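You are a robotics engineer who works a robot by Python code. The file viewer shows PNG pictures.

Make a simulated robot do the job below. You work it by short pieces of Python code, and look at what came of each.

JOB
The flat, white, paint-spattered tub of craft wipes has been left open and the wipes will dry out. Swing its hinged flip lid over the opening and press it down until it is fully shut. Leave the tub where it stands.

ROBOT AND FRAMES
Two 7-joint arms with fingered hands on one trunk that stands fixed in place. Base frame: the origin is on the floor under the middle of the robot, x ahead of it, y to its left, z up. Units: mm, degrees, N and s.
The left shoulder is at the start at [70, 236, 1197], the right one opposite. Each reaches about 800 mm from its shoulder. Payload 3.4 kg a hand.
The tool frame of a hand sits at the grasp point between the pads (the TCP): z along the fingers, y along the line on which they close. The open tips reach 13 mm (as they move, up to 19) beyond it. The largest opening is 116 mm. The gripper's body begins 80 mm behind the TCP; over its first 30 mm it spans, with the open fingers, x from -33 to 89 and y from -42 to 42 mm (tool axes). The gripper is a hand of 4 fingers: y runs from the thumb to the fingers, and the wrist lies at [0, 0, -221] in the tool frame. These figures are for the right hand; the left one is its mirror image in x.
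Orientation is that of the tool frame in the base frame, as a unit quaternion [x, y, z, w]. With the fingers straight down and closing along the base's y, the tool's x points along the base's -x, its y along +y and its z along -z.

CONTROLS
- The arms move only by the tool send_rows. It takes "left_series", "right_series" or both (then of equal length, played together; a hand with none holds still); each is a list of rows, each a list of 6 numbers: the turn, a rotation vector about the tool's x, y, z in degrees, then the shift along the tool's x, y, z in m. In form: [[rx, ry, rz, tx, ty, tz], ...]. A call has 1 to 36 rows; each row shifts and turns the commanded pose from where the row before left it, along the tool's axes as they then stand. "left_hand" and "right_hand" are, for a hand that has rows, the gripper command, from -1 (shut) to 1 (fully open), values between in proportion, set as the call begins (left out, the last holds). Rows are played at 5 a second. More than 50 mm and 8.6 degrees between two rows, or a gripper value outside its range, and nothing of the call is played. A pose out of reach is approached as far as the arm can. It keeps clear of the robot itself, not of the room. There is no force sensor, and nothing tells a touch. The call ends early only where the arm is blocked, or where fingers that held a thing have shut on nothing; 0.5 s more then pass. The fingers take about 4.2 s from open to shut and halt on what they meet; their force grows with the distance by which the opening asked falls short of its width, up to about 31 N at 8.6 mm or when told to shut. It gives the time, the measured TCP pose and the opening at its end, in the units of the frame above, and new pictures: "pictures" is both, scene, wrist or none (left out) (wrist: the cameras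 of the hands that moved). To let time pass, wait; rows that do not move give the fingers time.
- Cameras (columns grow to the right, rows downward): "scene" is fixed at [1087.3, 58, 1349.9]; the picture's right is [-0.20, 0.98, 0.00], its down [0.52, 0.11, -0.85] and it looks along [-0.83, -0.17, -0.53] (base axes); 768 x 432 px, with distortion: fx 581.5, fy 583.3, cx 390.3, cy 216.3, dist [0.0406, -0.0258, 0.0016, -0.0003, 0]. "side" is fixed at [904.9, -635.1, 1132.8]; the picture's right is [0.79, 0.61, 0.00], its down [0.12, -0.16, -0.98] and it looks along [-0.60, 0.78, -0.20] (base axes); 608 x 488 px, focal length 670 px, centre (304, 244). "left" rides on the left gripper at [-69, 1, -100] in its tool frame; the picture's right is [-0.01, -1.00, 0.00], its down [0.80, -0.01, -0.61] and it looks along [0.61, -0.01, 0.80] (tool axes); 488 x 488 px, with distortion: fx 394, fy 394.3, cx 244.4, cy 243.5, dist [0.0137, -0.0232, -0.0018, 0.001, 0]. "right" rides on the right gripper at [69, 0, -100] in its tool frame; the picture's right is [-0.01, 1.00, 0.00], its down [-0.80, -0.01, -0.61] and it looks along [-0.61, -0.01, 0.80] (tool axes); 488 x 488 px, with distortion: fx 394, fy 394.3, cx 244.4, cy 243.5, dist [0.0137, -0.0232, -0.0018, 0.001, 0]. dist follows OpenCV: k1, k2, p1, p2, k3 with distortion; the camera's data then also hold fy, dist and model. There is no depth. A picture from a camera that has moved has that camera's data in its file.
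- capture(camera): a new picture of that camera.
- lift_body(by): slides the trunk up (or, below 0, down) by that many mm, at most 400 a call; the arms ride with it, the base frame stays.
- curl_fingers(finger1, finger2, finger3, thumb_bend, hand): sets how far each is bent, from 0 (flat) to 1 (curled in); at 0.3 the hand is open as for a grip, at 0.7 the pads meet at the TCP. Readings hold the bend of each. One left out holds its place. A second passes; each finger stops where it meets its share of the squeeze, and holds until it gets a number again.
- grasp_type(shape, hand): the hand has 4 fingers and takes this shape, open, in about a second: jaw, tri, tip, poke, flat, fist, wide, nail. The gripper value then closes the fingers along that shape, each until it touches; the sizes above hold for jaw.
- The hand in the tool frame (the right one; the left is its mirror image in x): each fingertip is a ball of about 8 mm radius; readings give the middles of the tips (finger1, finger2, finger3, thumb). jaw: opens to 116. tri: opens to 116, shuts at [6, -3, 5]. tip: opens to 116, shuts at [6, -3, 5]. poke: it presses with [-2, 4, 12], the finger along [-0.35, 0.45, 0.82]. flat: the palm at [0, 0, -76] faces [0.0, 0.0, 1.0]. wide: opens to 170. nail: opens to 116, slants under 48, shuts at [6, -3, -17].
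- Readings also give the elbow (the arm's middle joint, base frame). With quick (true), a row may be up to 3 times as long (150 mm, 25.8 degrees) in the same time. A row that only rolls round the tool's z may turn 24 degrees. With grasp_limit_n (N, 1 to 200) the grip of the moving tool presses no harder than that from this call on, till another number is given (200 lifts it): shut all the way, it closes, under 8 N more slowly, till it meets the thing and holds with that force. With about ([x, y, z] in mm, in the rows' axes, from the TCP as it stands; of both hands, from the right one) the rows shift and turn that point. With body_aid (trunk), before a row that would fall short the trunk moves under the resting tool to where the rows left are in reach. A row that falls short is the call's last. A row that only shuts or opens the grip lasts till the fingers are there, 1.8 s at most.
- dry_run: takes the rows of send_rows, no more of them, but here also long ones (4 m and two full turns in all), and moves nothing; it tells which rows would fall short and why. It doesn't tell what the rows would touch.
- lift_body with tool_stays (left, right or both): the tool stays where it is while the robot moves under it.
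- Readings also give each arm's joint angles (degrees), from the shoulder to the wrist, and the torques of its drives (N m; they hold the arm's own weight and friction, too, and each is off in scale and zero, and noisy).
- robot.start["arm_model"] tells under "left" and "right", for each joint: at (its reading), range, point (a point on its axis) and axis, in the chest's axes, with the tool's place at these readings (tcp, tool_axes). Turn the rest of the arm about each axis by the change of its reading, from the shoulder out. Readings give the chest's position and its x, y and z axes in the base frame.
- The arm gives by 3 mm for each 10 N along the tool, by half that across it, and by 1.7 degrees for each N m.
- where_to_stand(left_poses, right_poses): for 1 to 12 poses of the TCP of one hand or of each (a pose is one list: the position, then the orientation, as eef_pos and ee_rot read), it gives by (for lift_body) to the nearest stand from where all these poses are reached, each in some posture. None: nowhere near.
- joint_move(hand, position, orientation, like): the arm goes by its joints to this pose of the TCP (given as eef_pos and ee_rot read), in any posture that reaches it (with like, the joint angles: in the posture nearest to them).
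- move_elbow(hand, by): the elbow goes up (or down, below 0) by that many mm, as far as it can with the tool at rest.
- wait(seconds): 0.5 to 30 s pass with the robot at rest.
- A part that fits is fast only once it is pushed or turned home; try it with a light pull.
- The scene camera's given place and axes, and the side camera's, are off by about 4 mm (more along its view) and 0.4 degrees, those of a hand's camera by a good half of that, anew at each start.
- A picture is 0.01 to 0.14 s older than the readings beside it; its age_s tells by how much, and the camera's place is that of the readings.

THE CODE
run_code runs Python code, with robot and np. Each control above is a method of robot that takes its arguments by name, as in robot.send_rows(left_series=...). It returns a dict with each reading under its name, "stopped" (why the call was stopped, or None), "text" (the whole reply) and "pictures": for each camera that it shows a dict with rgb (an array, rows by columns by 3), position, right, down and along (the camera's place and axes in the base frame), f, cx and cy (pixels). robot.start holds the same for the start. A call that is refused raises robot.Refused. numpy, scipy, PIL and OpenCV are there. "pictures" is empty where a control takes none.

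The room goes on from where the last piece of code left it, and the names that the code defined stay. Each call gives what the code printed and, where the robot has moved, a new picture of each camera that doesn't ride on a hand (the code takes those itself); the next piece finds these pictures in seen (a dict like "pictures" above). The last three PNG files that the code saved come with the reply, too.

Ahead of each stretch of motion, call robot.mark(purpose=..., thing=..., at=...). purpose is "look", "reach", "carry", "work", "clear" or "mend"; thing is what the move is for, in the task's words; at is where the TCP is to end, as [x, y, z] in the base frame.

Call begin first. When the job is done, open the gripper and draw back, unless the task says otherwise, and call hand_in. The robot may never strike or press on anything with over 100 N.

Request:
begin()

```text
The code runs in /workdir/runs/start0.
time_s: 0.0
left_eef_pos: [526.2, 137.8, 1116.6]
left_ee_rot: [0.001, 1.0, 0.0, -0.002]
left_gripper_width: 115.9
left_shape: jaw
left_bend: [0.3, 0.3, 0.3, 0.3]
left_fingertips: [[-19.1, 66.6, 4.7], [19.3, 66.0, 5.1], [18.6, -66.8, 4.9], [-19.1, -65.7, 5.0]]
left_joint angles: [93.6, 27.5, -69.4, 78.5, -91.4, 112.4, -38.7]
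left_joint torques: [13.62, 0.33, 4.88, 0.82, 0.05, 0.02, 0.06]
left_elbow: [322.1, 339.3, 1224.6]
right_eef_pos: [481.5, -306.2, 1047.6]
right_ee_rot: [0.0, 1.0, 0.0, 0.0]
right_gripper_width: 115.8
right_shape: jaw
right_bend: [0.3, 0.3, 0.3, 0.3]
right_fingertips: [[19.1, 66.2, 5.4], [-19.5, 66.2, 4.8], [-18.9, -65.4, 4.6], [19.5, -65.4, 4.3]]
right_joint angles: [-35.4, 133.6, 29.9, 99.0, -56.9, 72.9, 118.3]
right_joint torques: [10.14, 4.86, 5.26, -2.47, 0.07, 0.09, -0.01]
right_elbow: [208.0, -425.1, 1346.3]
trunk travel left (down, up): [-704.0, 236.0]
chest position: [3.3, -1.7, 1196.5]
chest axes: [[1.0, 0.0004, -0.0031], [-0.0004, 1.0, 0.0006], [0.0031, -0.0006, 1.0]]
at 0 s; pictures: scene, side
```

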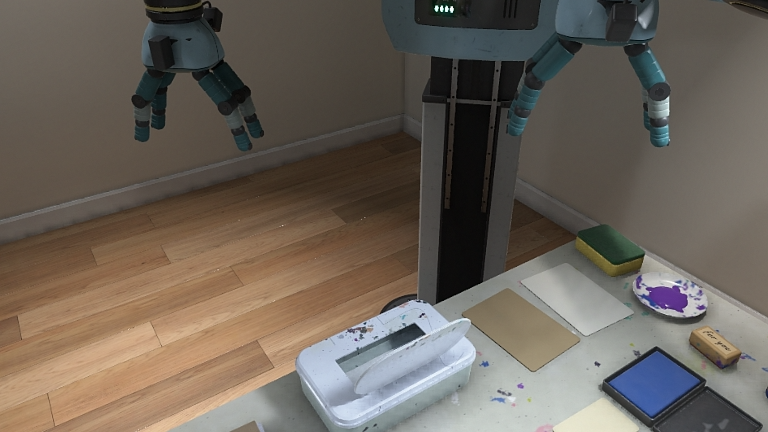

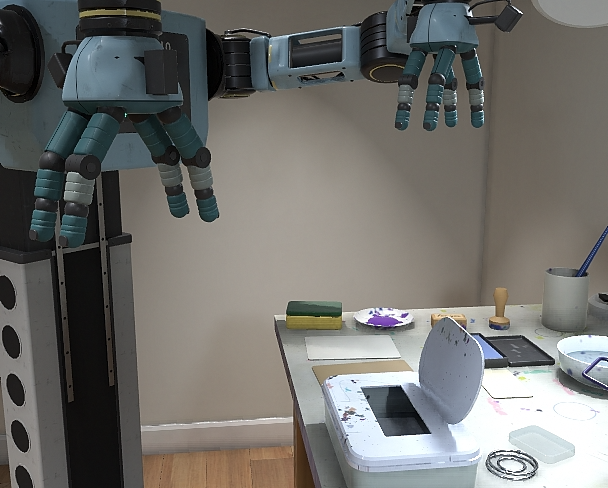

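```python
from PIL import Image
import cv2
print(robot.start.keys())
P={}
for c in ['scene','side','left','right']:
    r=robot.capture(camera=c)
    p=r['pictures'][c]; P[c]=p
    print(c,{k:v for k,v in p.items() if k!='rgb'})
    Image.fromarray(p['rgb']).save(f'{c}0.png')
def crop(p,box,s,name):
    im=Image.fromarray(p['rgb']).crop(box); im=im.resize((im.width*s,im.height*s),Image.BICUBIC); im.save(name)
crop(P['scene'],(280,280,500,432),5,'c1.png')
crop(P['side'],(310,300,510,488),5,'c2.png')
Image.fromarray(np.hstack([P['left']['rgb'],P['right']['rgb']])).save('c3.png')
print(robot.start['arm_model'])
```

```text
dict_keys(['stopped', 'text', 'time_s', 'left_eef_pos', 'left_ee_rot', 'left_gripper_width', 'left_shape', 'left_bend', 'left_fingertips', 'left_joint angles', 'left_joint torques', 'left_elbow', 'right_eef_pos', 'right_ee_rot', 'right_gripper_width', 'right_shape', 'right_bend', 'right_fingertips', 'right_joint angles', 'right_joint torques', 'right_elbow', 'trunk travel left (down, up)', 'chest position', 'chest axes', 'pictures', 'arm_model'])
scene {'position': array([1087.3,   58. , 1349.9]), 'right': array([-0.1978,  0.9802,  0.    ]), 'down': array([ 0.5237,  0.1057, -0.8453]), 'along': array([-0.8286, -0.1672, -0.5343]), 'f': 581.5, 'cx': 390.3, 'cy': 216.3, 'fy': 583.3, 'dist': array([ 0.0406, -0.0258,  0.0016, -0.0003,  0.    ]), 'model': 'radial', 'age_s': 0.04}
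side {'position': array([ 904.9, -635.1, 1132.8]), 'right': array([0.792 , 0.6106, 0.    ]), 'down': array([ 0.123 , -0.1596, -0.9795]), 'along': array([-0.5981,  0.7757, -0.2015]), 'f': 670.4, 'cx': 304.0, 'cy': 244.0, 'age_s': 0.037}
left {'position': array([ 595.2,  138.5, 1215.3]), 'right': array([ 1.08e-02, -1.00e+00,  5.00e-04]), 'down': array([-0.7946, -0.0084,  0.607 ]), 'along': array([-0.6069, -0.007 , -0.7947]), 'f': 394.0, 'cx': 244.4, 'cy': 243.5, 'fy': 394.3, 'dist': array([ 0.0137, -0.0232, -0.0018,  0.001 ,  0.    ]), 'model': 'radial', 'age_s': 0.025}
right {'position': array([ 411.2, -305.7, 1148.5]), 'right': array([0.0097, 1.    , 0.0016]), 'down': array([ 0.7946, -0.0086,  0.6071]), 'along': array([ 0.6071, -0.0045, -0.7947]), 'f': 394.0, 'cx': 244.4, 'cy': 243.5, 'fy': 394.3, 'dist': array([ 0.0137, -0.0232, -0.0018,  0.001 ,  0.    ]), 'model': 'radial', 'age_s': 0.028}
{'left': {'at': [93.64, 27.48, -69.42, 78.49, -91.36, 112.38, -38.67], 'range': [[-66.0, 170.0], [-23.0, 147.0], [-147.0, 147.0], [2.0, 144.0], [-164.0, 164.0], [-115.0, 115.0], [-172.0, 172.0]], 'point': [[66.3, 169.9, 0.2], [66.3, 236.8, 0.2], [139.0, 274.7, 5.0], [320.1, 339.2, 27.1], [398.6, 286.9, 63.9], [517.5, 137.9, 143.2], [517.8, 137.9, 88.2]], 'axis': [[0.0, -1.0, 0.0006], [-0.0666, 0.0006, 0.9978], [-0.8852, -0.4615, -0.0588], [0.2242, -0.3124, -0.9231], [-0.5761, 0.7215, -0.3841], [0.7805, 0.6251, 0.0037], [-0.0051, 0.0005, 1.0]], 'slides': [False, False, False, False, False, False, False], 'tcp': [518.6, 137.8, -78.2], 'tool_axes': [[-1.0, -0.0004, -0.0051], [-0.0004, 1.0, -0.0005], [0.0051, -0.0005, -1.0]]}, 'right': {'at': [-35.38, 133.62, 29.95, 98.98, -56.92, 72.87, 118.32], 'range': [[-66.0, 170.0], [-23.0, 147.0], [-147.0, 147.0], [2.0, 144.0], [-164.0, 164.0], [-115.0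, 115.0], [-172.0, 172.0]], 'point': [[66.3, -168.5, 0.4], [66.3, -235.4, 0.4], [99.0, -294.8, 46.7], [201.4, -423.4, 148.8], [298.6, -398.4, 135.7], [472.6, -304.9, 75.9], [472.9, -305.0, 20.9]], 'axis': [[0.0, -1.0, 0.0006], [-0.8171, 0.0003, 0.5765], [0.3977, -0.7237, 0.5641], [-0.0462, 0.5982, 0.8], [0.8431, 0.4529, -0.29], [-0.4742, 0.8804, -0.0034], [0.0058, -0.0008, -1.0]], 'slides': [False, False, False, False, False, False, False], 'tcp': [473.9, -305.1, -145.5], 'tool_axes': [[-1.0, 0.0002, -0.0058], [0.0002, 1.0, -0.0008], [0.0058, -0.0008, -1.0]]}}
at 0 s; pictures: c1.png, c2.png, c3.png
```

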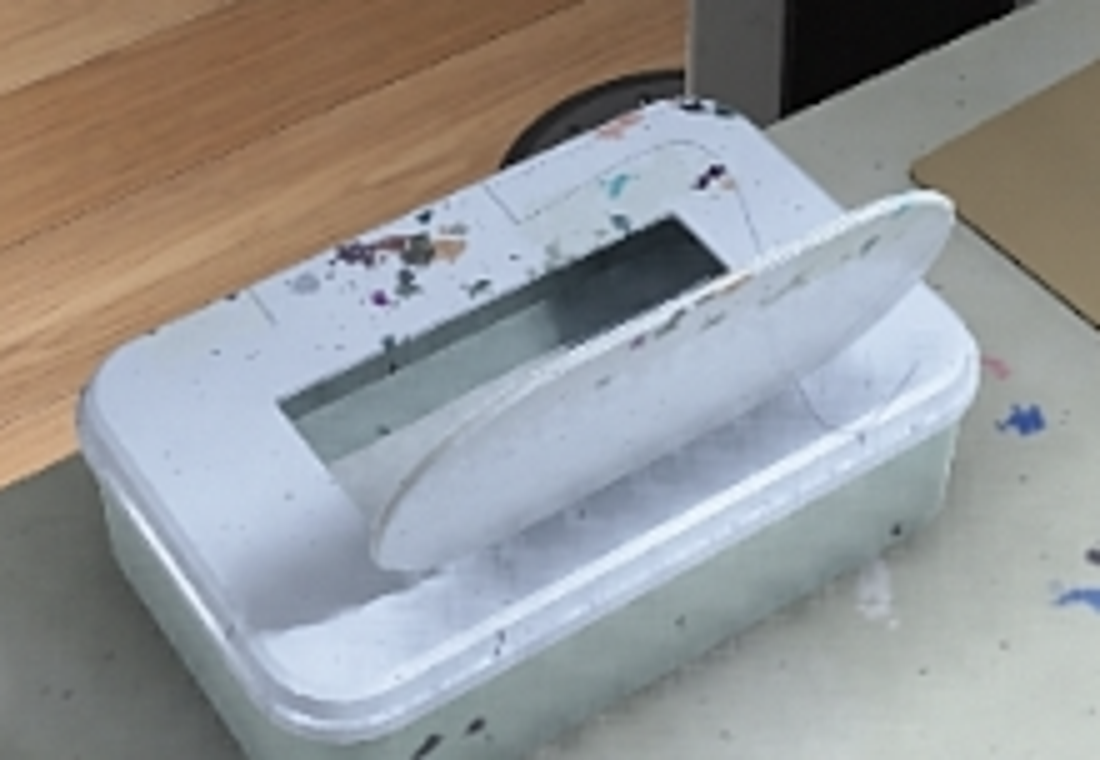

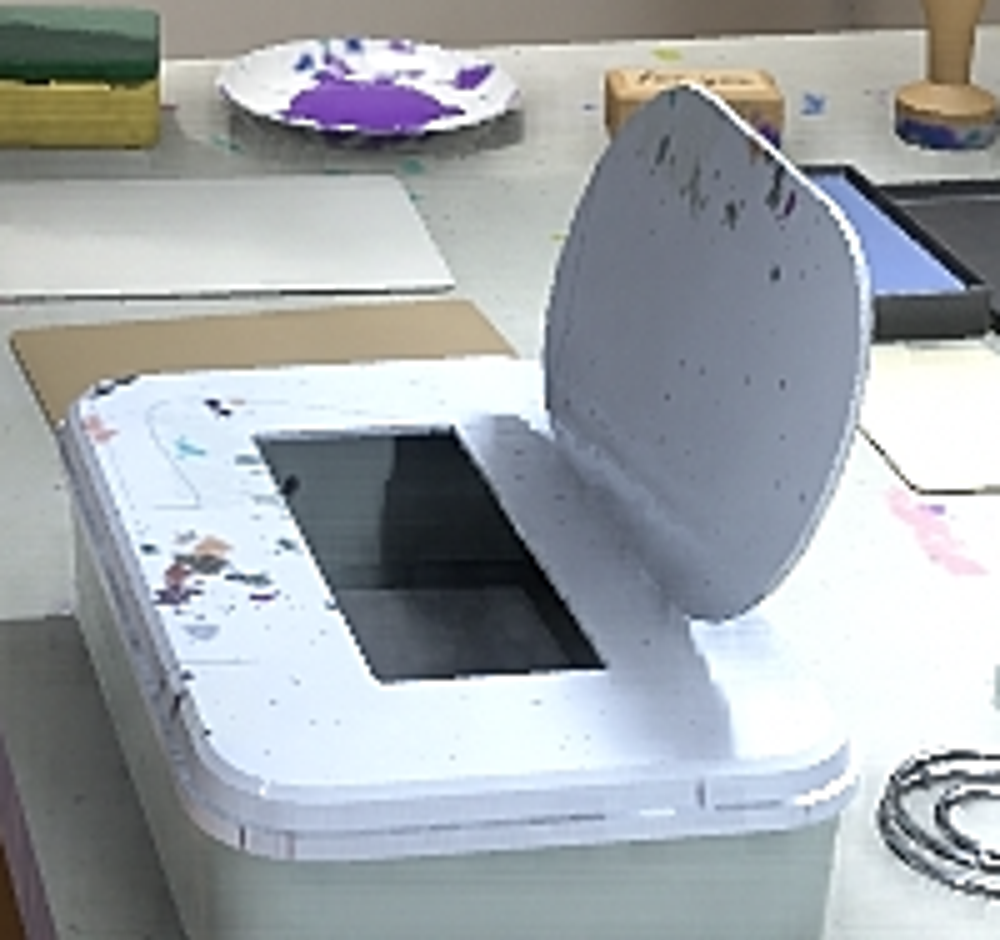

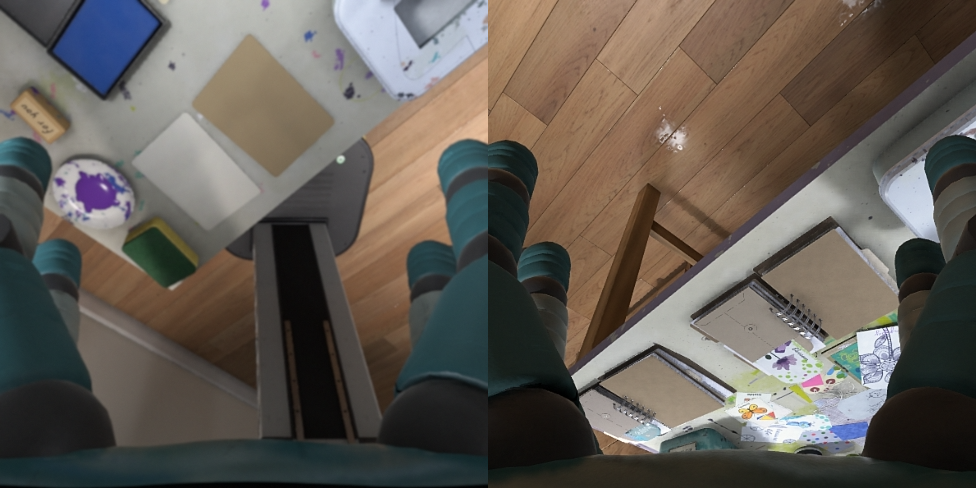

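```python
def ray(p,uv):
    K=np.array([[p['f'],0,p['cx']],[0,p.get('fy',p['f']),p['cy']],[0,0,1.]])
    d=np.array(p.get('dist',np.zeros(5)),float)
    x,y=cv2.undistortPoints(np.array([[uv]],float),K,d)[0,0]
    v=x*p['right']+y*p['down']+p['along']; return np.array(p['position']),v/np.linalg.norm(v)
def proj(p,X):
    X=np.atleast_2d(X)-p['position']
    c=np.c_[X@p['right'],X@p['down'],X@p['along']]
    K=np.array([[p['f'],0,p['cx']],[0,p.get('fy',p['f']),p['cy']],[0,0,1.]])
    return cv2.projectPoints(c,np.zeros(3),np.zeros(3),K,np.array(p.get('dist',np.zeros(5)),float))[0][:,0]
def tri(rs):
    A=sum(np.eye(3)-np.outer(v,v) for o,v in rs); b=sum((np.eye(3)-np.outer(v,v))@o for o,v in rs)
    X=np.linalg.solve(A,b); return X,[round(np.linalg.norm(np.cross(X-o,v)),1) for o,v in rs]
def onz(r,z):
    o,v=r; return o+v*(z-o[2])/v[2]
sc=lambda u,v:ray(P['scene'],(280+(u+.5)/5-.5,280+(v+.5)/5-.5))
sd=lambda u,v:ray(P['side'],(310+(u+.5)/5-.5,300+(v+.5)/5-.5))
np.set_printoptions(precision=1,suppress=True)
print('A',tri([sc(277,403),sd(378,683)]))
print('B',tri([sc(672,212),sd(253,436)]))
print('B3',tri([sc(672,212),sd(253,436),ray(P['left'],(420,48))]))
print('teal',tri([sc(617,184),sd(188,447)]))
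print('dark',tri([sc(711,176),sd(217,406)]))
print('purple',tri([sc(380,298),sd(263,597)]))
crop(P['left'],(320,0,488,130),6,'c1.png')
crop(P['right'],(360,80,488,260),5,'c2.png')
```

```text
A (array([ 599.5, -109.7,  817.9]), [np.float64(0.4), np.float64(0.4)])
B (array([515.3, -25.5, 818.4]), [np.float64(1.3), np.float64(1.3)])
B3 (array([516.8, -25. , 818.4]), [np.float64(2.3), np.float64(1.2), np.float64(2.4)])
teal (array([508.3, -41.6, 819.3]), [np.float64(1.2), np.float64(1.2)])
dark (array([500.1, -17.4, 819. ]), [np.float64(1.3), np.float64(1.3)])
purple (array([561.8, -93.4, 818.9]), [np.float64(1.2), np.float64(1.2)])
at 0 s; pictures: c1.png, c2.png
```

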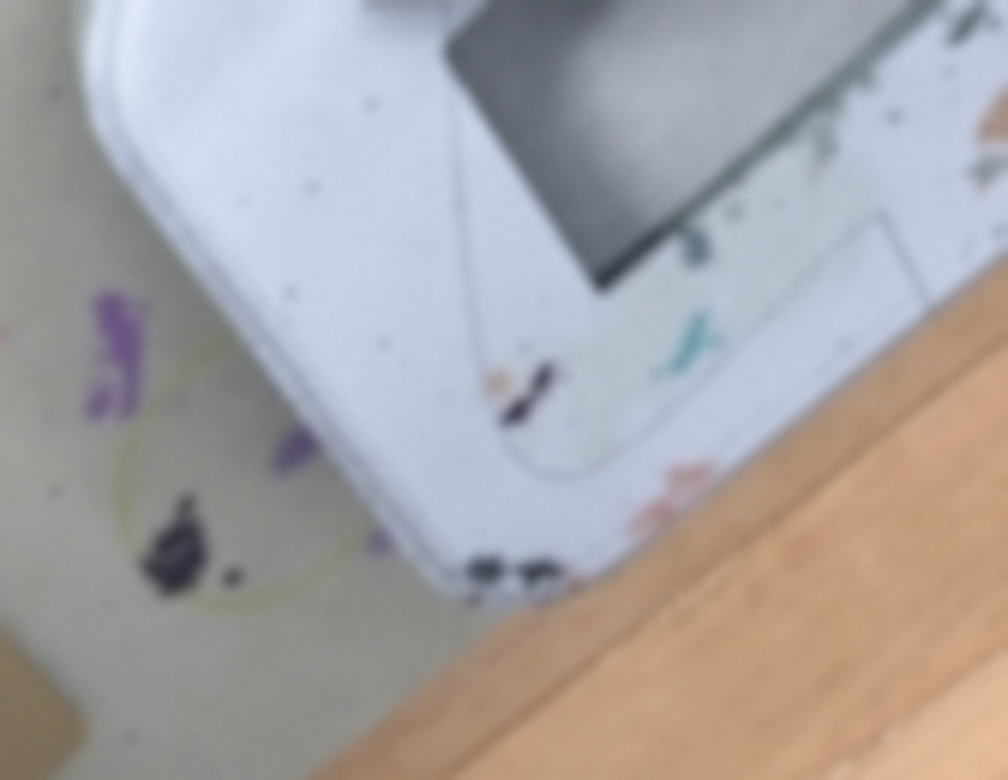

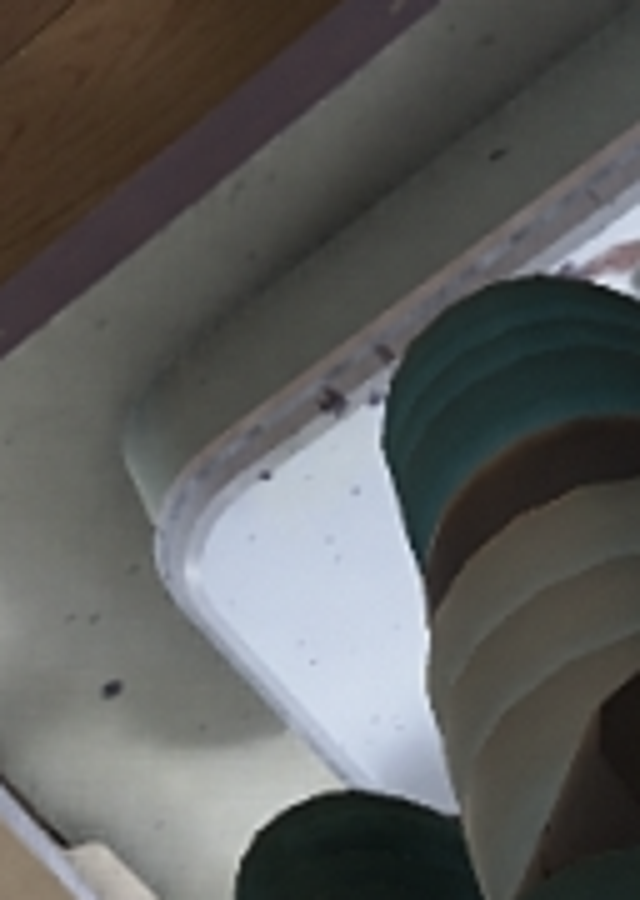

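```python
ZT=818.5
A=np.array([599.5,-109.7,ZT]);B=np.array([515.8,-25.3,ZT])
u=(B-A)/np.linalg.norm(B-A); n=np.array([u[1],-u[0],0]); ez=np.array([0,0,1.])
C=onz(sd(607,668),ZT);D=onz(sd(455,427),ZT); print(u*100,n*100,C,D,onz(ray(P['left'],(320+446/6-.4,50/6-.4)),ZT))
O=(A+B)/2
loc=lambda X:np.array([(X-O)@u,(X-O)@n,X[2]-ZT])
print('A,B side',loc(onz(sd(378,683),ZT)),loc(onz(sd(253,436),ZT)),'C,D',loc(C),loc(D))
for nm,f,pts in [('scene',sc,[(130,340),(400,215),(660,100),(770,135),(830,195),(950,305),(920,410),(640,555),(390,685),(250,650),(95,430)]),('side',sd,[(85,410),(190,720),(280,785),(760,762),(845,725),(500,357),(150,375)])]:
    for q in pts: print(nm,q,loc(onz(f(*q),ZT)))
# table: card corners
print('card',tri([ray(P['scene'],(508,288)),sd(10,332),ray(P['left'],(277,179))]))
print('card',tri([ray(P['scene'],(580,340)),sd(470,300),ray(P['left'],(192,104))]))
lid_sc=[(385,570),(372,545),(385,500),(430,445),(490,398),(560,355),(700,285),(850,212),(900,193),(935,193),(954,212),(945,245),(910,290),(860,335),(800,375),(430,572)]
lid_sd=[(552,430),(545,350),(555,270),(585,180),(625,120),(680,85),(715,100),(780,155),(840,210),(868,270),(872,340),(855,430),(820,520),(775,590),(725,622),(690,615)]
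def planeint(r,h,z0,ang):
    a=np.radians(ang); e=-np.cos(a)*n+np.sin(a)*ez; m=np.cross(u,e)
    o,v=r; H=O+h*n+z0*ez; X=o+v*((H-o)@m)/(v@m); return np.array([(X-H)@u,(X-H)@e])
import matplotlib
```

```text
[-70.4  71.    0. ] [71.  70.4  0. ] [633.1 -78.5 818.5] [551.6   5.1 818.5] [550.3   8.1 818.5]
A,B side [-61.3  -0.3   0. ] [56.7 -0.3  0. ] C,D [-60.9  45.8   0. ] [55.9 46.8  0. ]
scene (130, 340) [-80.  -39.1   0. ]
scene (400, 215) [ -0.1 -40.6   0. ]
scene (660, 100) [ 84.1 -40.6   0. ]
scene (770, 135) [100.9 -12.1   0. ]
scene (830, 195) [99.9 15.9  0. ]
scene (950, 305) [100.3  65.    0. ]
scene (920, 410) [71.  88.5  0. ]
scene (640, 555) [-11.8  87.7   0. ]
scene (390, 685) [-78.6  87.    0. ]
scene (250, 650) [-99.9  61.6   0. ]
scene (95, 430) [-100.4  -16.7    0. ]
side (85, 410) [ 76.  -36.1   0. ]
side (190, 720) [-71.2 -39.3   0. ]
side (280, 785) [-97.  -27.4   0. ]
side (760, 762) [-99.8  62.7   0. ]
side (845, 725) [-88.5  83.6   0. ]
side (500, 357) [95.1 68.6  0. ]
side (150, 375) [ 94.6 -17.4   0. ]
card (array([355. ,  95.8, 766.2]), [np.float64(3.1), np.float64(1.7), np.float64(1.9)])
card (array([448.7, 197.5, 766.4]), [np.float64(2.5), np.float64(1.2), np.float64(1.7)])
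Traceback (most recent call last):
  File "code3", line 19, in <module>
    import matplotlib
ModuleNotFoundError: No module named 'matplotlib'
at 0 s; pictures: none, as the robot has not moved
```

```python
from scipy.optimize import least_squares
def sdf(q,uc,W,s0,L,r1,r2):
    r=r1 if q[1]>(s0+L)/2 else r2
    d=np.abs(q-np.array([uc,(s0+L)/2]))-np.array([W-r,(L-s0)/2-r])
    return np.linalg.norm(np.maximum(d,0))+min(max(d),0)-r
def res(x):
    h,ang,uc,W,s0,L,r1,r2=x
    return [sdf(planeint(sc(*q),h,2,ang),uc,W,s0,L,r1,r2) for q in lid_sc]+[sdf(planeint(sd(*q),h,2,ang),uc,W,s0,L,r1,r2) for q in lid_sd]
for a0 in (100,110,120):
    s=least_squares(res,[62,a0,0,75,0,80,25,25],loss='soft_l1'); print(s.x,s.cost)
h,ang=s.x[:2]
print(np.array([planeint(sc(*q),h,2,ang) for q in lid_sc]).T)
print(np.array([planeint(sd(*q),h,2,ang) for q in lid_sd]).T)
print('teal on lid',[loc(tri([sc(900,208),sd(676,94)])[0])],tri([sc(900,208),sd(676,94)]))
print('orange on lid',[loc(tri([sc(735,285),sd(757,150)])[0])],tri([sc(735,285),sd(757,150)]))
print('purple on lid',[loc(tri([sc(638,342),sd(789,203)])[0])],tri([sc(638,342),sd(789,203)]))
```

```text
[ 66.9 109.2  -0.4  81.   -0.7  89.3  44.3  45.8] 17.843813543568118
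[ 66.9 109.2  -0.4  81.   -0.7  89.3  44.3  45.8] 17.843813544322522
[ 66.9 109.2  -0.4  81.   -0.7  89.3  44.3  45.8] 17.843813543397097
[[-70.6 -76.9 -77.2 -69.2 -56.3 -39.8  -4.   36.8  52.   65.6  77.5  81.2
   76.7  65.5  48.9 -56.1]
 [ 16.4  35.3  57.3  75.1  84.5  89.2  90.5  90.9  88.   78.3  61.3  43.4
   25.3  12.    5.5   0.6]]
[[ 46.5  66.3  77.7  80.4  71.4  50.   30.1  -9.  -42.3 -61.9 -73.4 -80.3
  -80.8 -75.  -61.5 -47.2]
 [  0.2  12.   28.1  50.3  68.9  84.8  87.9  88.6  88.5  83.2  73.1  57.2
   38.6  20.8   7.    1.1]]
teal on lid [array([53.2, 95. , 79.1])] (array([587.6,  37.1, 897.6]), [np.float64(0.2), np.float64(0.2)])
orange on lid [array([ 5.6, 96.5, 81.9])] (array([622.2,   4.4, 900.4]), [np.float64(0.2), np.float64(0.2)])
purple on lid [array([-18.9,  95. ,  78.3])] (array([638.4, -14. , 896.8]), [np.float64(0.6), np.float64(0.6)])
at 0 s; pictures: none, as the robot has not moved
```

```python
from scipy.spatial.transform import Rotation as R, Slerp
W=lambda a,b,z:O+a*u+b*n+np.array([0,0,z-ZT])
def ori(t):
    t=np.radians(t); z=np.sin(t)*n-np.cos(t)*ez; x=u; y=np.cross(z,x)
    return R.from_matrix(np.c_[x,y,z])
def mkrows(p0,R0,poses):
    rows=[]
    for p,Rk in poses:
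        rows.append(list((R0.inv()*Rk).as_rotvec(degrees=True))+list(R0.inv().apply(p-p0)/1000)); p0,R0=p,Rk
    return [[float(v) for v in r] for r in rows]
cp=np.array(robot.start['right_eef_pos']); cR=R.from_quat(robot.start['right_ee_rot'])
print(loc(cp))
TILT=24
p1=W(0,126,932); c1=cp+np.array([60,60,-10]); c2=W(-30,122,985)
N=23; sl=Slerp([0,1],R.concatenate([cR,ori(TILT)]))
poses=[]
for k in range(1,N+1):
    t=k/N; t=t*t*(3-2*t)*0.7+0.3*t
    poses.append(((1-t)**3*cp+3*t*(1-t)**2*c1+3*t*t*(1-t)*c2+t**3*p1, sl(t)))
rows1=mkrows(cp,cR,poses)
print(np.array([loc(p) for p,_ in poses]))
ext=poses+[(W(0,126,897),ori(TILT)),(W(0,90,902),ori(18)),(W(0,50,895),ori(12)),(W(0,15,865),ori(5)),(W(0,-3,835),ori(0))]
d=robot.dry_run(right_series=mkrows(cp,cR,ext)); print(d['text'])
```

```text
[-115.9 -222.2  229.1]
[[-115.8 -217.7  228.6]
 [-115.4 -210.9  227.7]
 [-114.5 -201.4  226.3]
 [-112.9 -189.   224.4]
 [-110.4 -173.6  221.9]
 [-106.9 -155.3  218.6]
 [-102.2 -134.1  214.6]
 [ -96.4 -110.5  209.8]
 [ -89.6  -85.   204.2]
 [ -81.9  -58.3  198. ]
 [ -73.4  -31.2  191.1]
 [ -64.6   -4.5  183.7]
 [ -55.6   21.   175.9]
 [ -46.7   44.4  167.9]
 [ -38.1   65.3  159.9]
 [ -30.2   83.   152. ]
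 [ -23.    97.4  144.3]
 [ -16.8  108.4  137.2]
 [ -11.5  116.3  130.7]
 [  -7.3  121.4  124.9]
 [  -4.   124.2  120. ]
 [  -1.6  125.6  116.2]
 [  -0.   126.   113.5]]
right hand would fall short: row 11, 12, 13, 14, 15, 16, 17, 18, 24 (row 11: joint 1, 2 at its end (1 is at the shoulder); short by 29.0 mm and 3.0 degrees; another posture of the arm reaches the last pose; with body_aid the robot looks for a place from which the rows are in reach)
right fingertips at the last pose, as now bent (base frame): [[587.0, -9.0, 831.0], [613.0, -36.0, 831.0], [519.0, -129.0, 831.0], [493.0, -102.0, 831.0]]
at 0 s; pictures: scene, side
```

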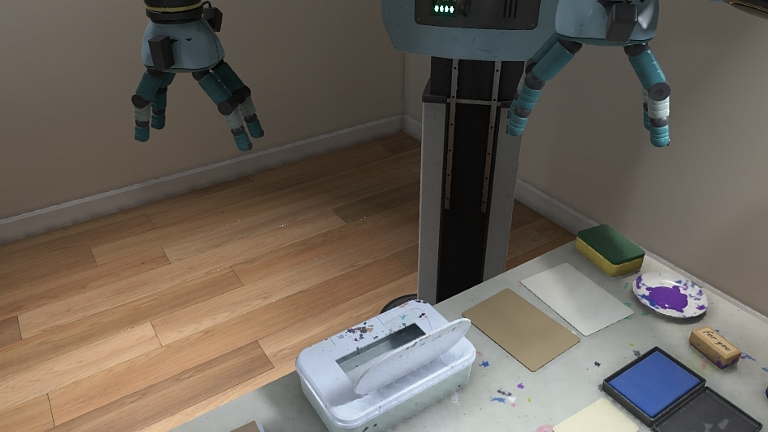

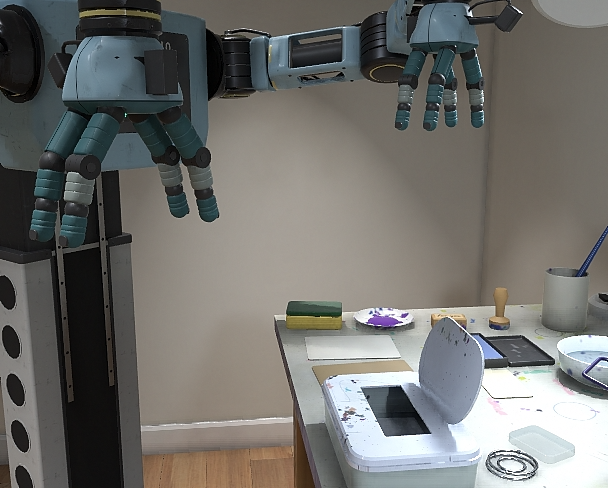

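```python
AM=robot.start['arm_model']
def fk(side,q,st=robot.start):
    m=AM[side]; pts=np.array(m['point']);ax=np.array(m['axis'])
    Rt=np.eye(3);t=np.zeros(3); out=[]
    for i in range(7):
        out.append(Rt@pts[i]+t)
        Ri=R.from_rotvec(ax[i]/np.linalg.norm(ax[i])*np.radians(q[i]-m['at'][i])).as_matrix()
        t=t+Rt@(pts[i]-Ri@pts[i]); Rt=Rt@Ri
    Cx=np.array(st['chest axes']).T; c=np.array(st['chest position'])
    return Cx@(Rt@np.array(m['tcp'])+t)+c, Cx@Rt@np.array(m['tool_axes']).T, np.array(out)@Cx.T+c
def approach(cp,cR,p1,R1,c1,c2,N=23):
    sl=Slerp([0,1],R.concatenate([cR,R1])); poses=[]
    for k in range(1,N+1):
        t=k/N; t=t*t*(3-2*t)*0.7+0.3*t
        poses.append(((1-t)**3*cp+3*t*(1-t)**2*c1+3*t*t*(1-t)*c2+t**3*p1, sl(t)))
    return poses
for T in (28,32,36):
    poses=approach(cp,cR,W(0,126,932),ori(T),c1,c2)
    ext=poses+[(W(0,126,897),ori(T)),(W(0,90,902),ori(T*.75)),(W(0,50,895),ori(T*.5)),(W(0,15,865),ori(T*.25)),(W(0,-3,835),ori(0))]
    print(T,robot.dry_run(right_series=mkrows(cp,cR,ext))['text'])
lp=np.array(robot.start['left_eef_pos']); lR=R.from_quat(robot.start['left_ee_rot']); print(loc(lp))
def oriL(tu,tn=0):
    z=-ez-np.tan(np.radians(tu))*u+np.tan(np.radians(tn))*n; z/=np.linalg.norm(z)
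    y=u-(u@z)*z; y/=np.linalg.norm(y); x=np.cross(y,z); return R.from_matrix(np.c_[x,y,z])
for T in (15,20,25):
    poses=approach(lp,lR,W(0,136,900),oriL(T,5),lp+np.array([30,-20,-40]),W(20,140,960))
    ext=poses+[(W(0,100,902),oriL(T,5)),(W(0,60,895),oriL(T,5)),(W(0,25,865),oriL(T,5)),(W(0,11,835),oriL(T,5))]
    print('L',T,robot.dry_run(left_series=mkrows(lp,lR,ext))['text'])
```

```text
28 right hand would fall short: row 11, 12, 13, 14, 15, 16, 17, 18, 24 (row 11: joint 1, 2 at its end (1 is at the shoulder); short by 21.0 mm and 2.0 degrees; another posture of the arm reaches the last pose; with body_aid the robot looks for a place from which the rows are in reach)
right fingertips at the last pose, as now bent (base frame): [[587.0, -9.0, 831.0], [614.0, -36.0, 831.0], [520.0, -129.0, 831.0], [493.0, -102.0, 831.0]]
32 right hand would fall short: row 11, 12, 13, 14, 15, 16, 17, 18, 24 (row 11: joint 1, 2 at its end (1 is at the shoulder); short by 12.0 mm and 1.0 degrees; another posture of the arm reaches the last pose; with body_aid the robot looks for a place from which the rows are in reach)
right fingertips at the last pose, as now bent (base frame): [[587.0, -9.0, 831.0], [614.0, -36.0, 831.0], [520.0, -129.0, 831.0], [493.0, -102.0, 831.0]]
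36 right hand would fall short: row 12, 13, 14, 15, 16, 17, 18, 19, 20, 21, 22, 23, 24, 25, 26, 27, 28 (row 12: joint 1, 2 at its end (1 is at the shoulder); short by 31.0 mm and 3.0 degrees; another posture of the arm reaches the last pose; with body_aid the robot looks for a place from which the rows are in reach)
right fingertips at the last pose, as now bent (base frame): [[587.0, -9.0, 831.0], [614.0, -36.0, 831.0], [520.0, -129.0, 831.0], [493.0, -102.0, 831.0]]
[167.9 122.2 298.1]
L 15 every row is in reach
left fingertips at the last pose, as now bent (base frame): [[536.0, -1.0, 815.0], [509.0, -28.0, 811.0], [597.0, -120.0, 845.0], [624.0, -94.0, 849.0]]
L 20 every row is in reach
left fingertips at the last pose, as now bent (base frame): [[538.0, -2.0, 809.0], [511.0, -29.0, 806.0], [595.0, -120.0, 851.0], [622.0, -93.0, 854.0]]
L 25 every row is in reach
left fingertips at the last pose, as now bent (base frame): [[540.0, -4.0, 804.0], [513.0, -31.0, 801.0], [594.0, -119.0, 857.0], [621.0, -92.0, 860.0]]
at 0 s; pictures: scene, side
```

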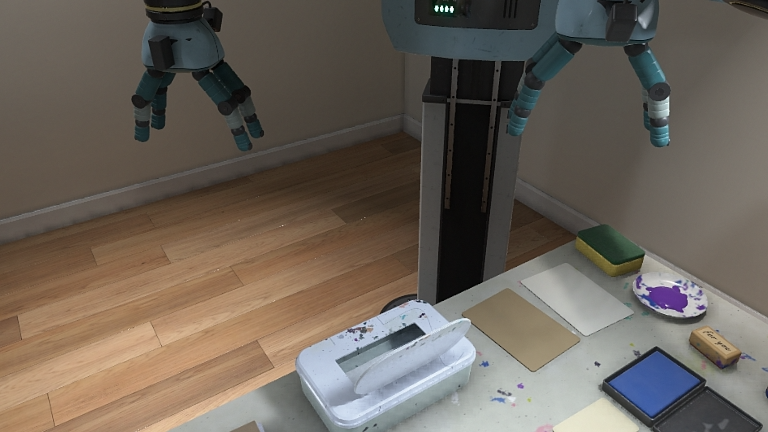

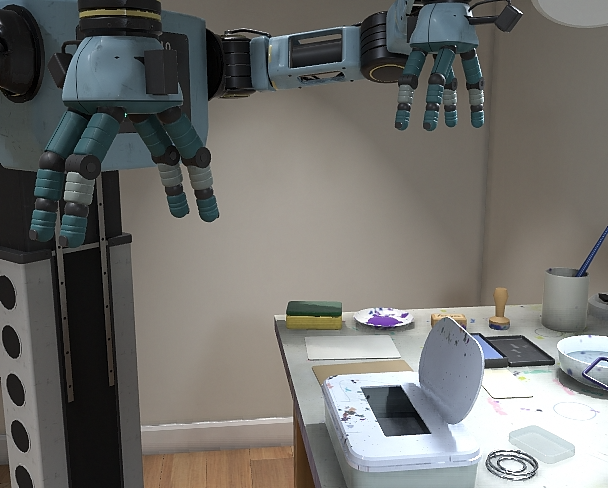

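```python
Q=np.array([19,0,5.])
R1=oriL(16,5); p1=W(-4,120,890)-R1.apply(Q)
poses=approach(lp,lR,p1,R1,lp+np.array([35,-25,-35]),W(15,142,965),N=22)
rows=mkrows(lp,lR,poses)
d=robot.dry_run(left_series=rows); print(d['text'])
if 'every row' in d['text']:
    robot.mark(purpose='reach',thing='flip lid of the wipes tub',at=[float(v) for v in p1])
    r=robot.send_rows(left_series=rows,left_hand=-1,pictures='both'); print(r['text'])
    cmd=poses[-1]; print(cmd[0],cmd[1].as_quat()*100)
    def tips(r):
        Rr=R.from_quat(r['left_ee_rot']); return np.array([loc(np.array(r['left_eef_pos'])+Rr.apply(t)) for t in r['left_fingertips']])
    def show(r):
        pp=r['pictures']
        crop(pp['scene'],(280,250,520,432),4,'c1.png'); crop(pp['side'],(310,260,550,488),4,'c2.png'); crop(pp['left'],(0,0,488,488),2,'c3.png')
    print(tips(r)); show(r)
```

```text
every row is in reach
left fingertips at the last pose, as now bent (base frame): [[628.0, 87.0, 875.0], [601.0, 60.0, 872.0], [688.0, -32.0, 908.0], [715.0, -5.0, 912.0]]
time_s: 5.9
left_eef_pos: [656.9, 28.6, 896.4]
left_ee_rot: [-0.372, 0.917, -0.11, 0.094]
left_gripper_width: 0.1
left_shape: jaw
left_bend: [0.7, 0.71, 0.71, 0.7]
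left_fingertips: [[-19.4, 7.5, 5.0], [18.9, 6.3, 3.9], [19.3, -6.3, 4.4], [-19.1, -5.5, 4.7]]
left_joint angles: [78.8, 2.2, -84.8, 39.3, -103.9, 67.7, -7.9]
left_joint torques: [15.14, 0.08, 3.34, 1.59, 0.03, -0.22, 0.05]
left_elbow: [338.3, 217.5, 1143.8]
right_eef_pos: [481.6, -306.4, 1047.7]
right_ee_rot: [0.0, 1.0, 0.001, -0.001]
right_gripper_width: 115.8
right_shape: jaw
right_bend: [0.3, 0.3, 0.3, 0.3]
right_fingertips: [[19.1, 66.2, 5.4], [-19.5, 66.2, 4.8], [-18.9, -65.4, 4.6], [19.5, -65.4, 4.3]]
right_joint angles: [-35.4, 133.7, 30.0, 98.9, -56.8, 72.9, 118.3]
right_joint torques: [9.89, 4.85, 5.08, -2.53, 0.03, 0.07, -0.07]
right_elbow: [208.0, -425.1, 1346.3]
left joints allow a turn about the tool's z of: [160.0, -180.0]
trunk travel left (down, up): [-704.0, 236.0]
chest position: [3.5, -2.2, 1196.6]
chest axes: [[1.0, 0.0, -0.0032], [0.0, 1.0, 0.001], [0.0032, -0.001, 1.0]]
[657.8  28.2 896.4] [-37.1  91.7 -11.2   9.3]
[[  4.2 158.1  72.8]
 [  3.3 119.8  70.7]
 [ -9.  119.2  73.6]
 [ -8.2 157.5  76.6]]
Traceback (most recent call last):
  File "code7", line 16, in <module>
    print(tips(r)); show(r)
                    ~~~~^^^
  File "code7", line 15, in show
    crop(pp['scene'],(280,250,520,432),4,'c1.png'); crop(pp['side'],(310,260,550,488),4,'c2.png'); crop(pp['left'],(0,0,488,488),2,'c3.png')
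                                                         ~~^^^^^^^^
KeyError: 'side'
at 6 s; pictures: scene, side, c1.png
```

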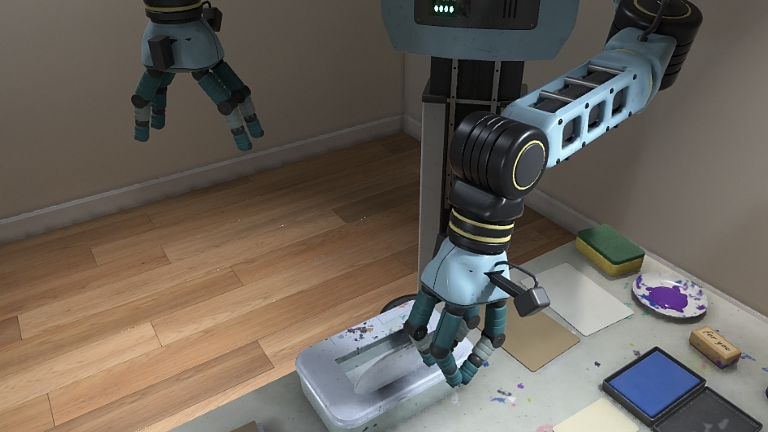

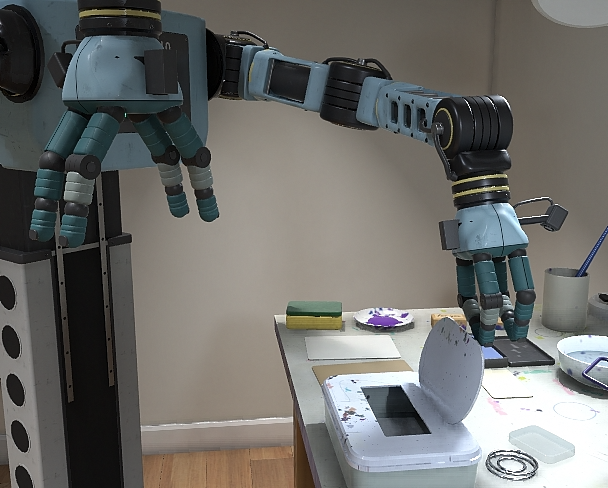

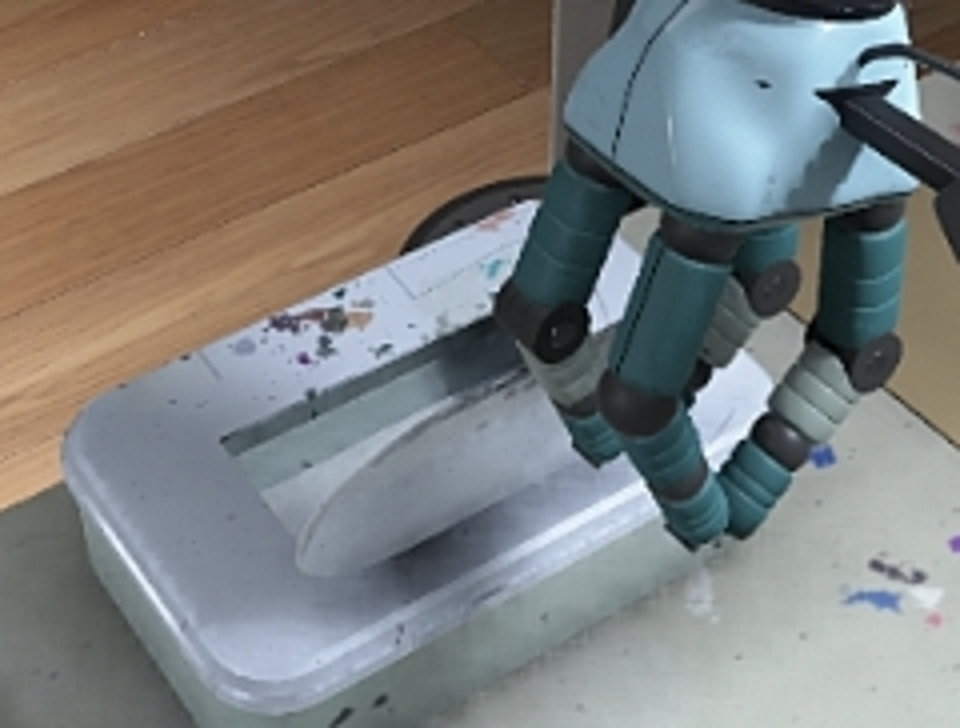

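```python
def show(r=None):
    pp={c:robot.capture(camera=c)['pictures'][c] for c in ('scene','side','left')}
    crop(pp['scene'],(280,250,520,432),4,'c1.png'); crop(pp['side'],(310,260,550,488),4,'c2.png'); crop(pp['left'],(0,0,488,488),2,'c3.png'); return pp
P1=show(); r1=r
T=np.array([W(a,b,z+ZT) for a,b,z in tips(r)])
print((proj(P1['scene'],T)-[280,250]+.5)*4,(proj(P1['side'],T)-[310,260]+.5)*4,proj(P1['left'],T)*2)
def lidpt(a,s_,ang,off=0):
    t=np.radians(ang); return W(a,67-s_*np.cos(t)+off*np.sin(t),ZT+2+s_*np.sin(t)+off*np.cos(t))
print(proj(P1['left'],np.array([lidpt(a,89.3,109.2) for a in (-35,0,35)]+[A,B]))*2)
```

```text
[[726.5 522.2]
 [631.9 435.8]
 [593.8 445.3]
 [687.4 531. ]] [[826.8 304.5]
 [690.9 319.2]
 [707.  324.5]
 [845.8 306.6]] [[438.9 329. ]
 [451.8 533.3]
 [523.8 533.6]
 [527.8 332.5]]
[[677.7 648.2]
 [496.3 688.6]
 [293.3 733.9]
 [593.  670.1]
 [239.1 749.4]]
at 6 s; pictures: c1.png, c2.png, c3.png
```

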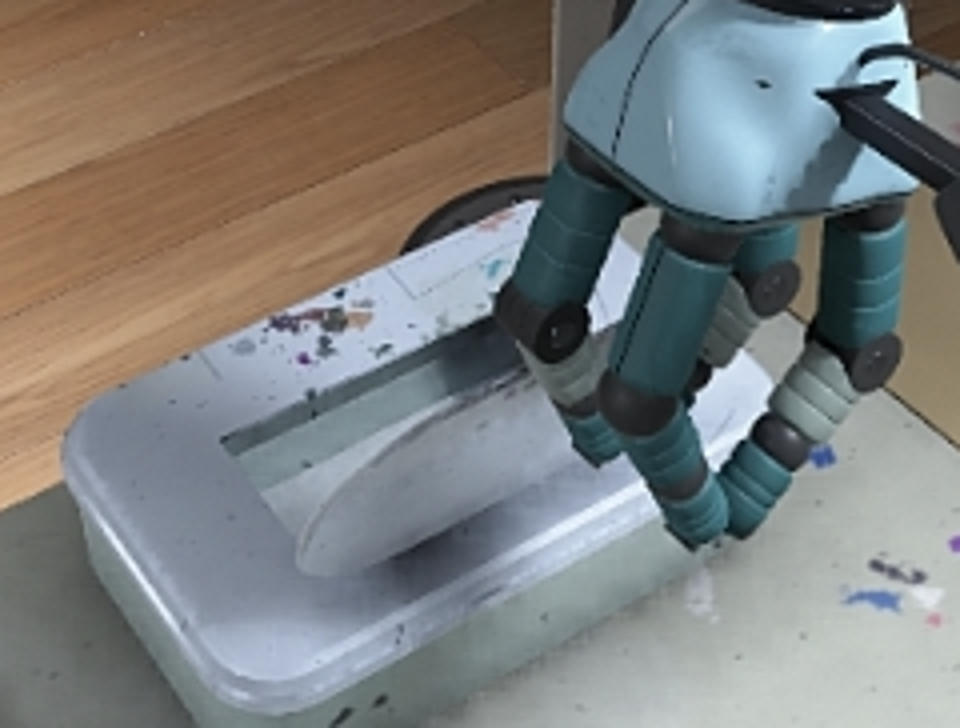

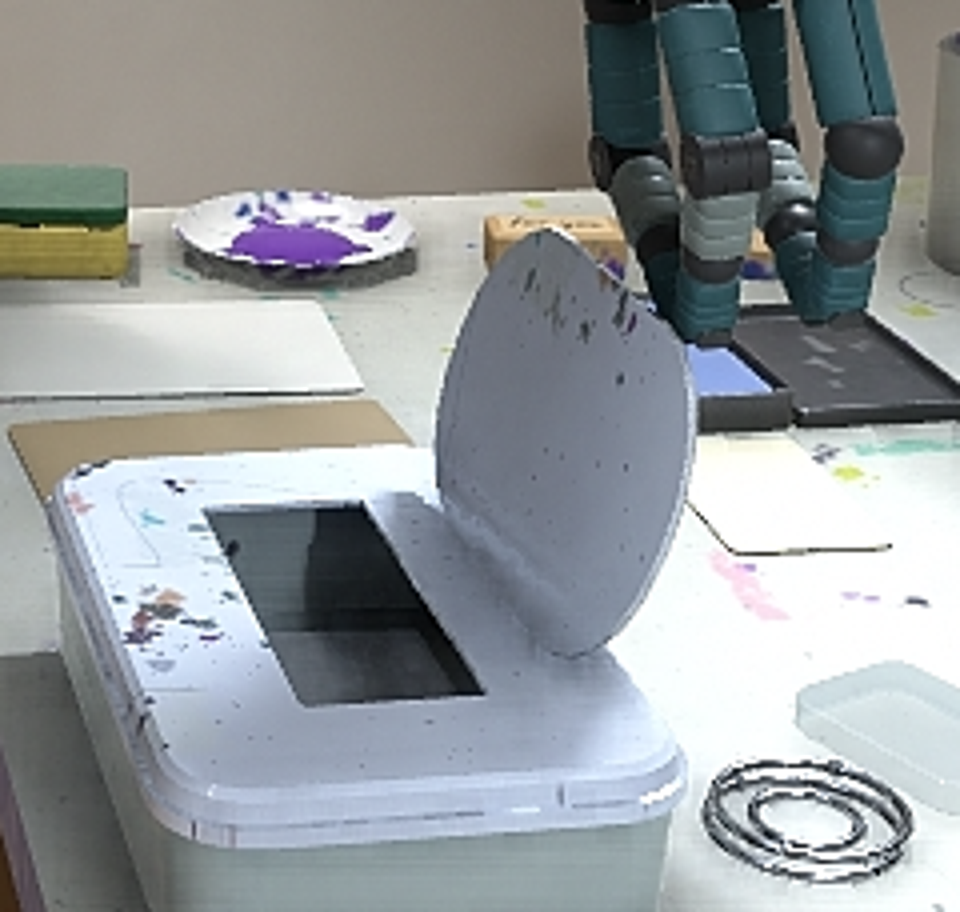

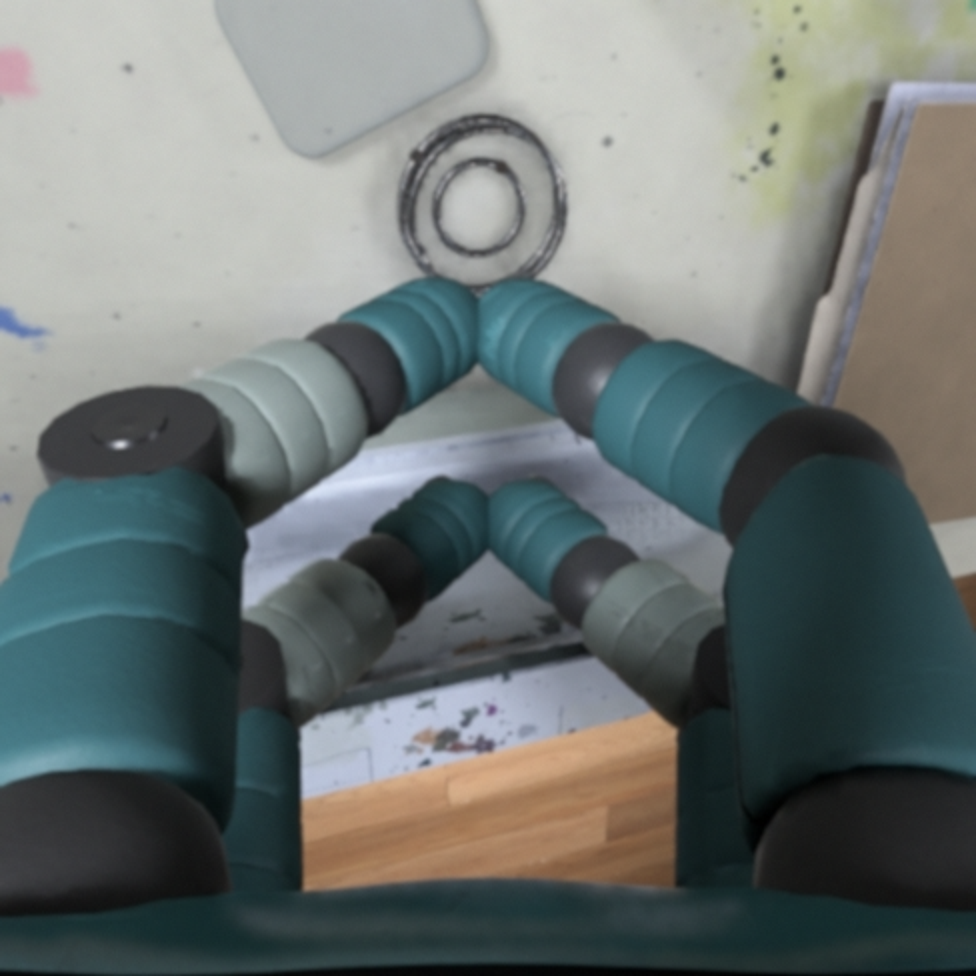

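```python
X,e=tri([sc(380,298),sd(263,597),ray(P1['left'],(491/2-.25,709/2-.25))]); print('purple',loc(X),e,loc(onz(ray(P1['left'],(491/2-.25,709/2-.25)),ZT)))
X,e=tri([sc(735,285),sd(757,150),ray(P1['left'],(472/2-.25,645/2-.25))]); print('orange',loc(X),e)
def arcpose(a,s_=71,off=10.5):
    f=np.clip((109-a)/100,0,1); Rk=oriL(16-5*f,5+4*f)
    return lidpt(-4,s_,a,off)-Rk.apply(Q),Rk
poses=[(W(-4,113,888)-R1.apply(Q),R1),(W(-4,105,886)-R1.apply(Q),R1)]+[arcpose(a) for a in (106,100,94,88,82)]
print(np.array([loc(p+Rk.apply(Q)) for p,Rk in poses]))
d=robot.dry_run(left_series=mkrows(*cmd,poses+[arcpose(a,74) for a in (70,55,40,25,10,0,-8)])); print(d['text'])
if 'every row' in d['text']:
    robot.mark(purpose='work',thing='flip lid of the wipes tub',at=[float(v) for v in poses[-1][0]])
    r=robot.send_rows(left_series=mkrows(*cmd,poses)); cmd=poses[-1]
    print(r['stopped'],r['left_eef_pos'],cmd[0],r['left_joint torques']); print(tips(r)); P2=show()
```

```text
purple [-21.9 -13.9  -0.9] [np.float64(3.1), np.float64(0.8), np.float64(3.9)] [-22.4  -7.4   0. ]
orange [ 4.3 98.1 81.2] [np.float64(2.1), np.float64(2.0), np.float64(4.0)]
[[ -4.  113.   69.5]
 [ -4.  105.   67.5]
 [ -4.   96.7  67.4]
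 [ -4.   89.7  70.1]
 [ -4.   82.4  72.1]
 [ -4.   75.   73.3]
 [ -4.   67.5  73.8]]
every row is in reach
left fingertips at the last pose, as now bent (base frame): [[576.0, -44.0, 825.0], [551.0, -72.0, 820.0], [559.0, -81.0, 823.0], [585.0, -53.0, 828.0]]
None [620.8, -10.4, 901.0] [620.6  -9.  899.1] [14.86, -0.89, 4.22, 1.02, -0.02, -0.11, 0.01]
[[  2.7 104.9  78.3]
 [  0.6  66.4  74.7]
 [-11.9  66.4  78.3]
 [-10.4 104.4  81.4]]
at 8 s; pictures: scene, side, c1.png, c2.png, c3.png
```

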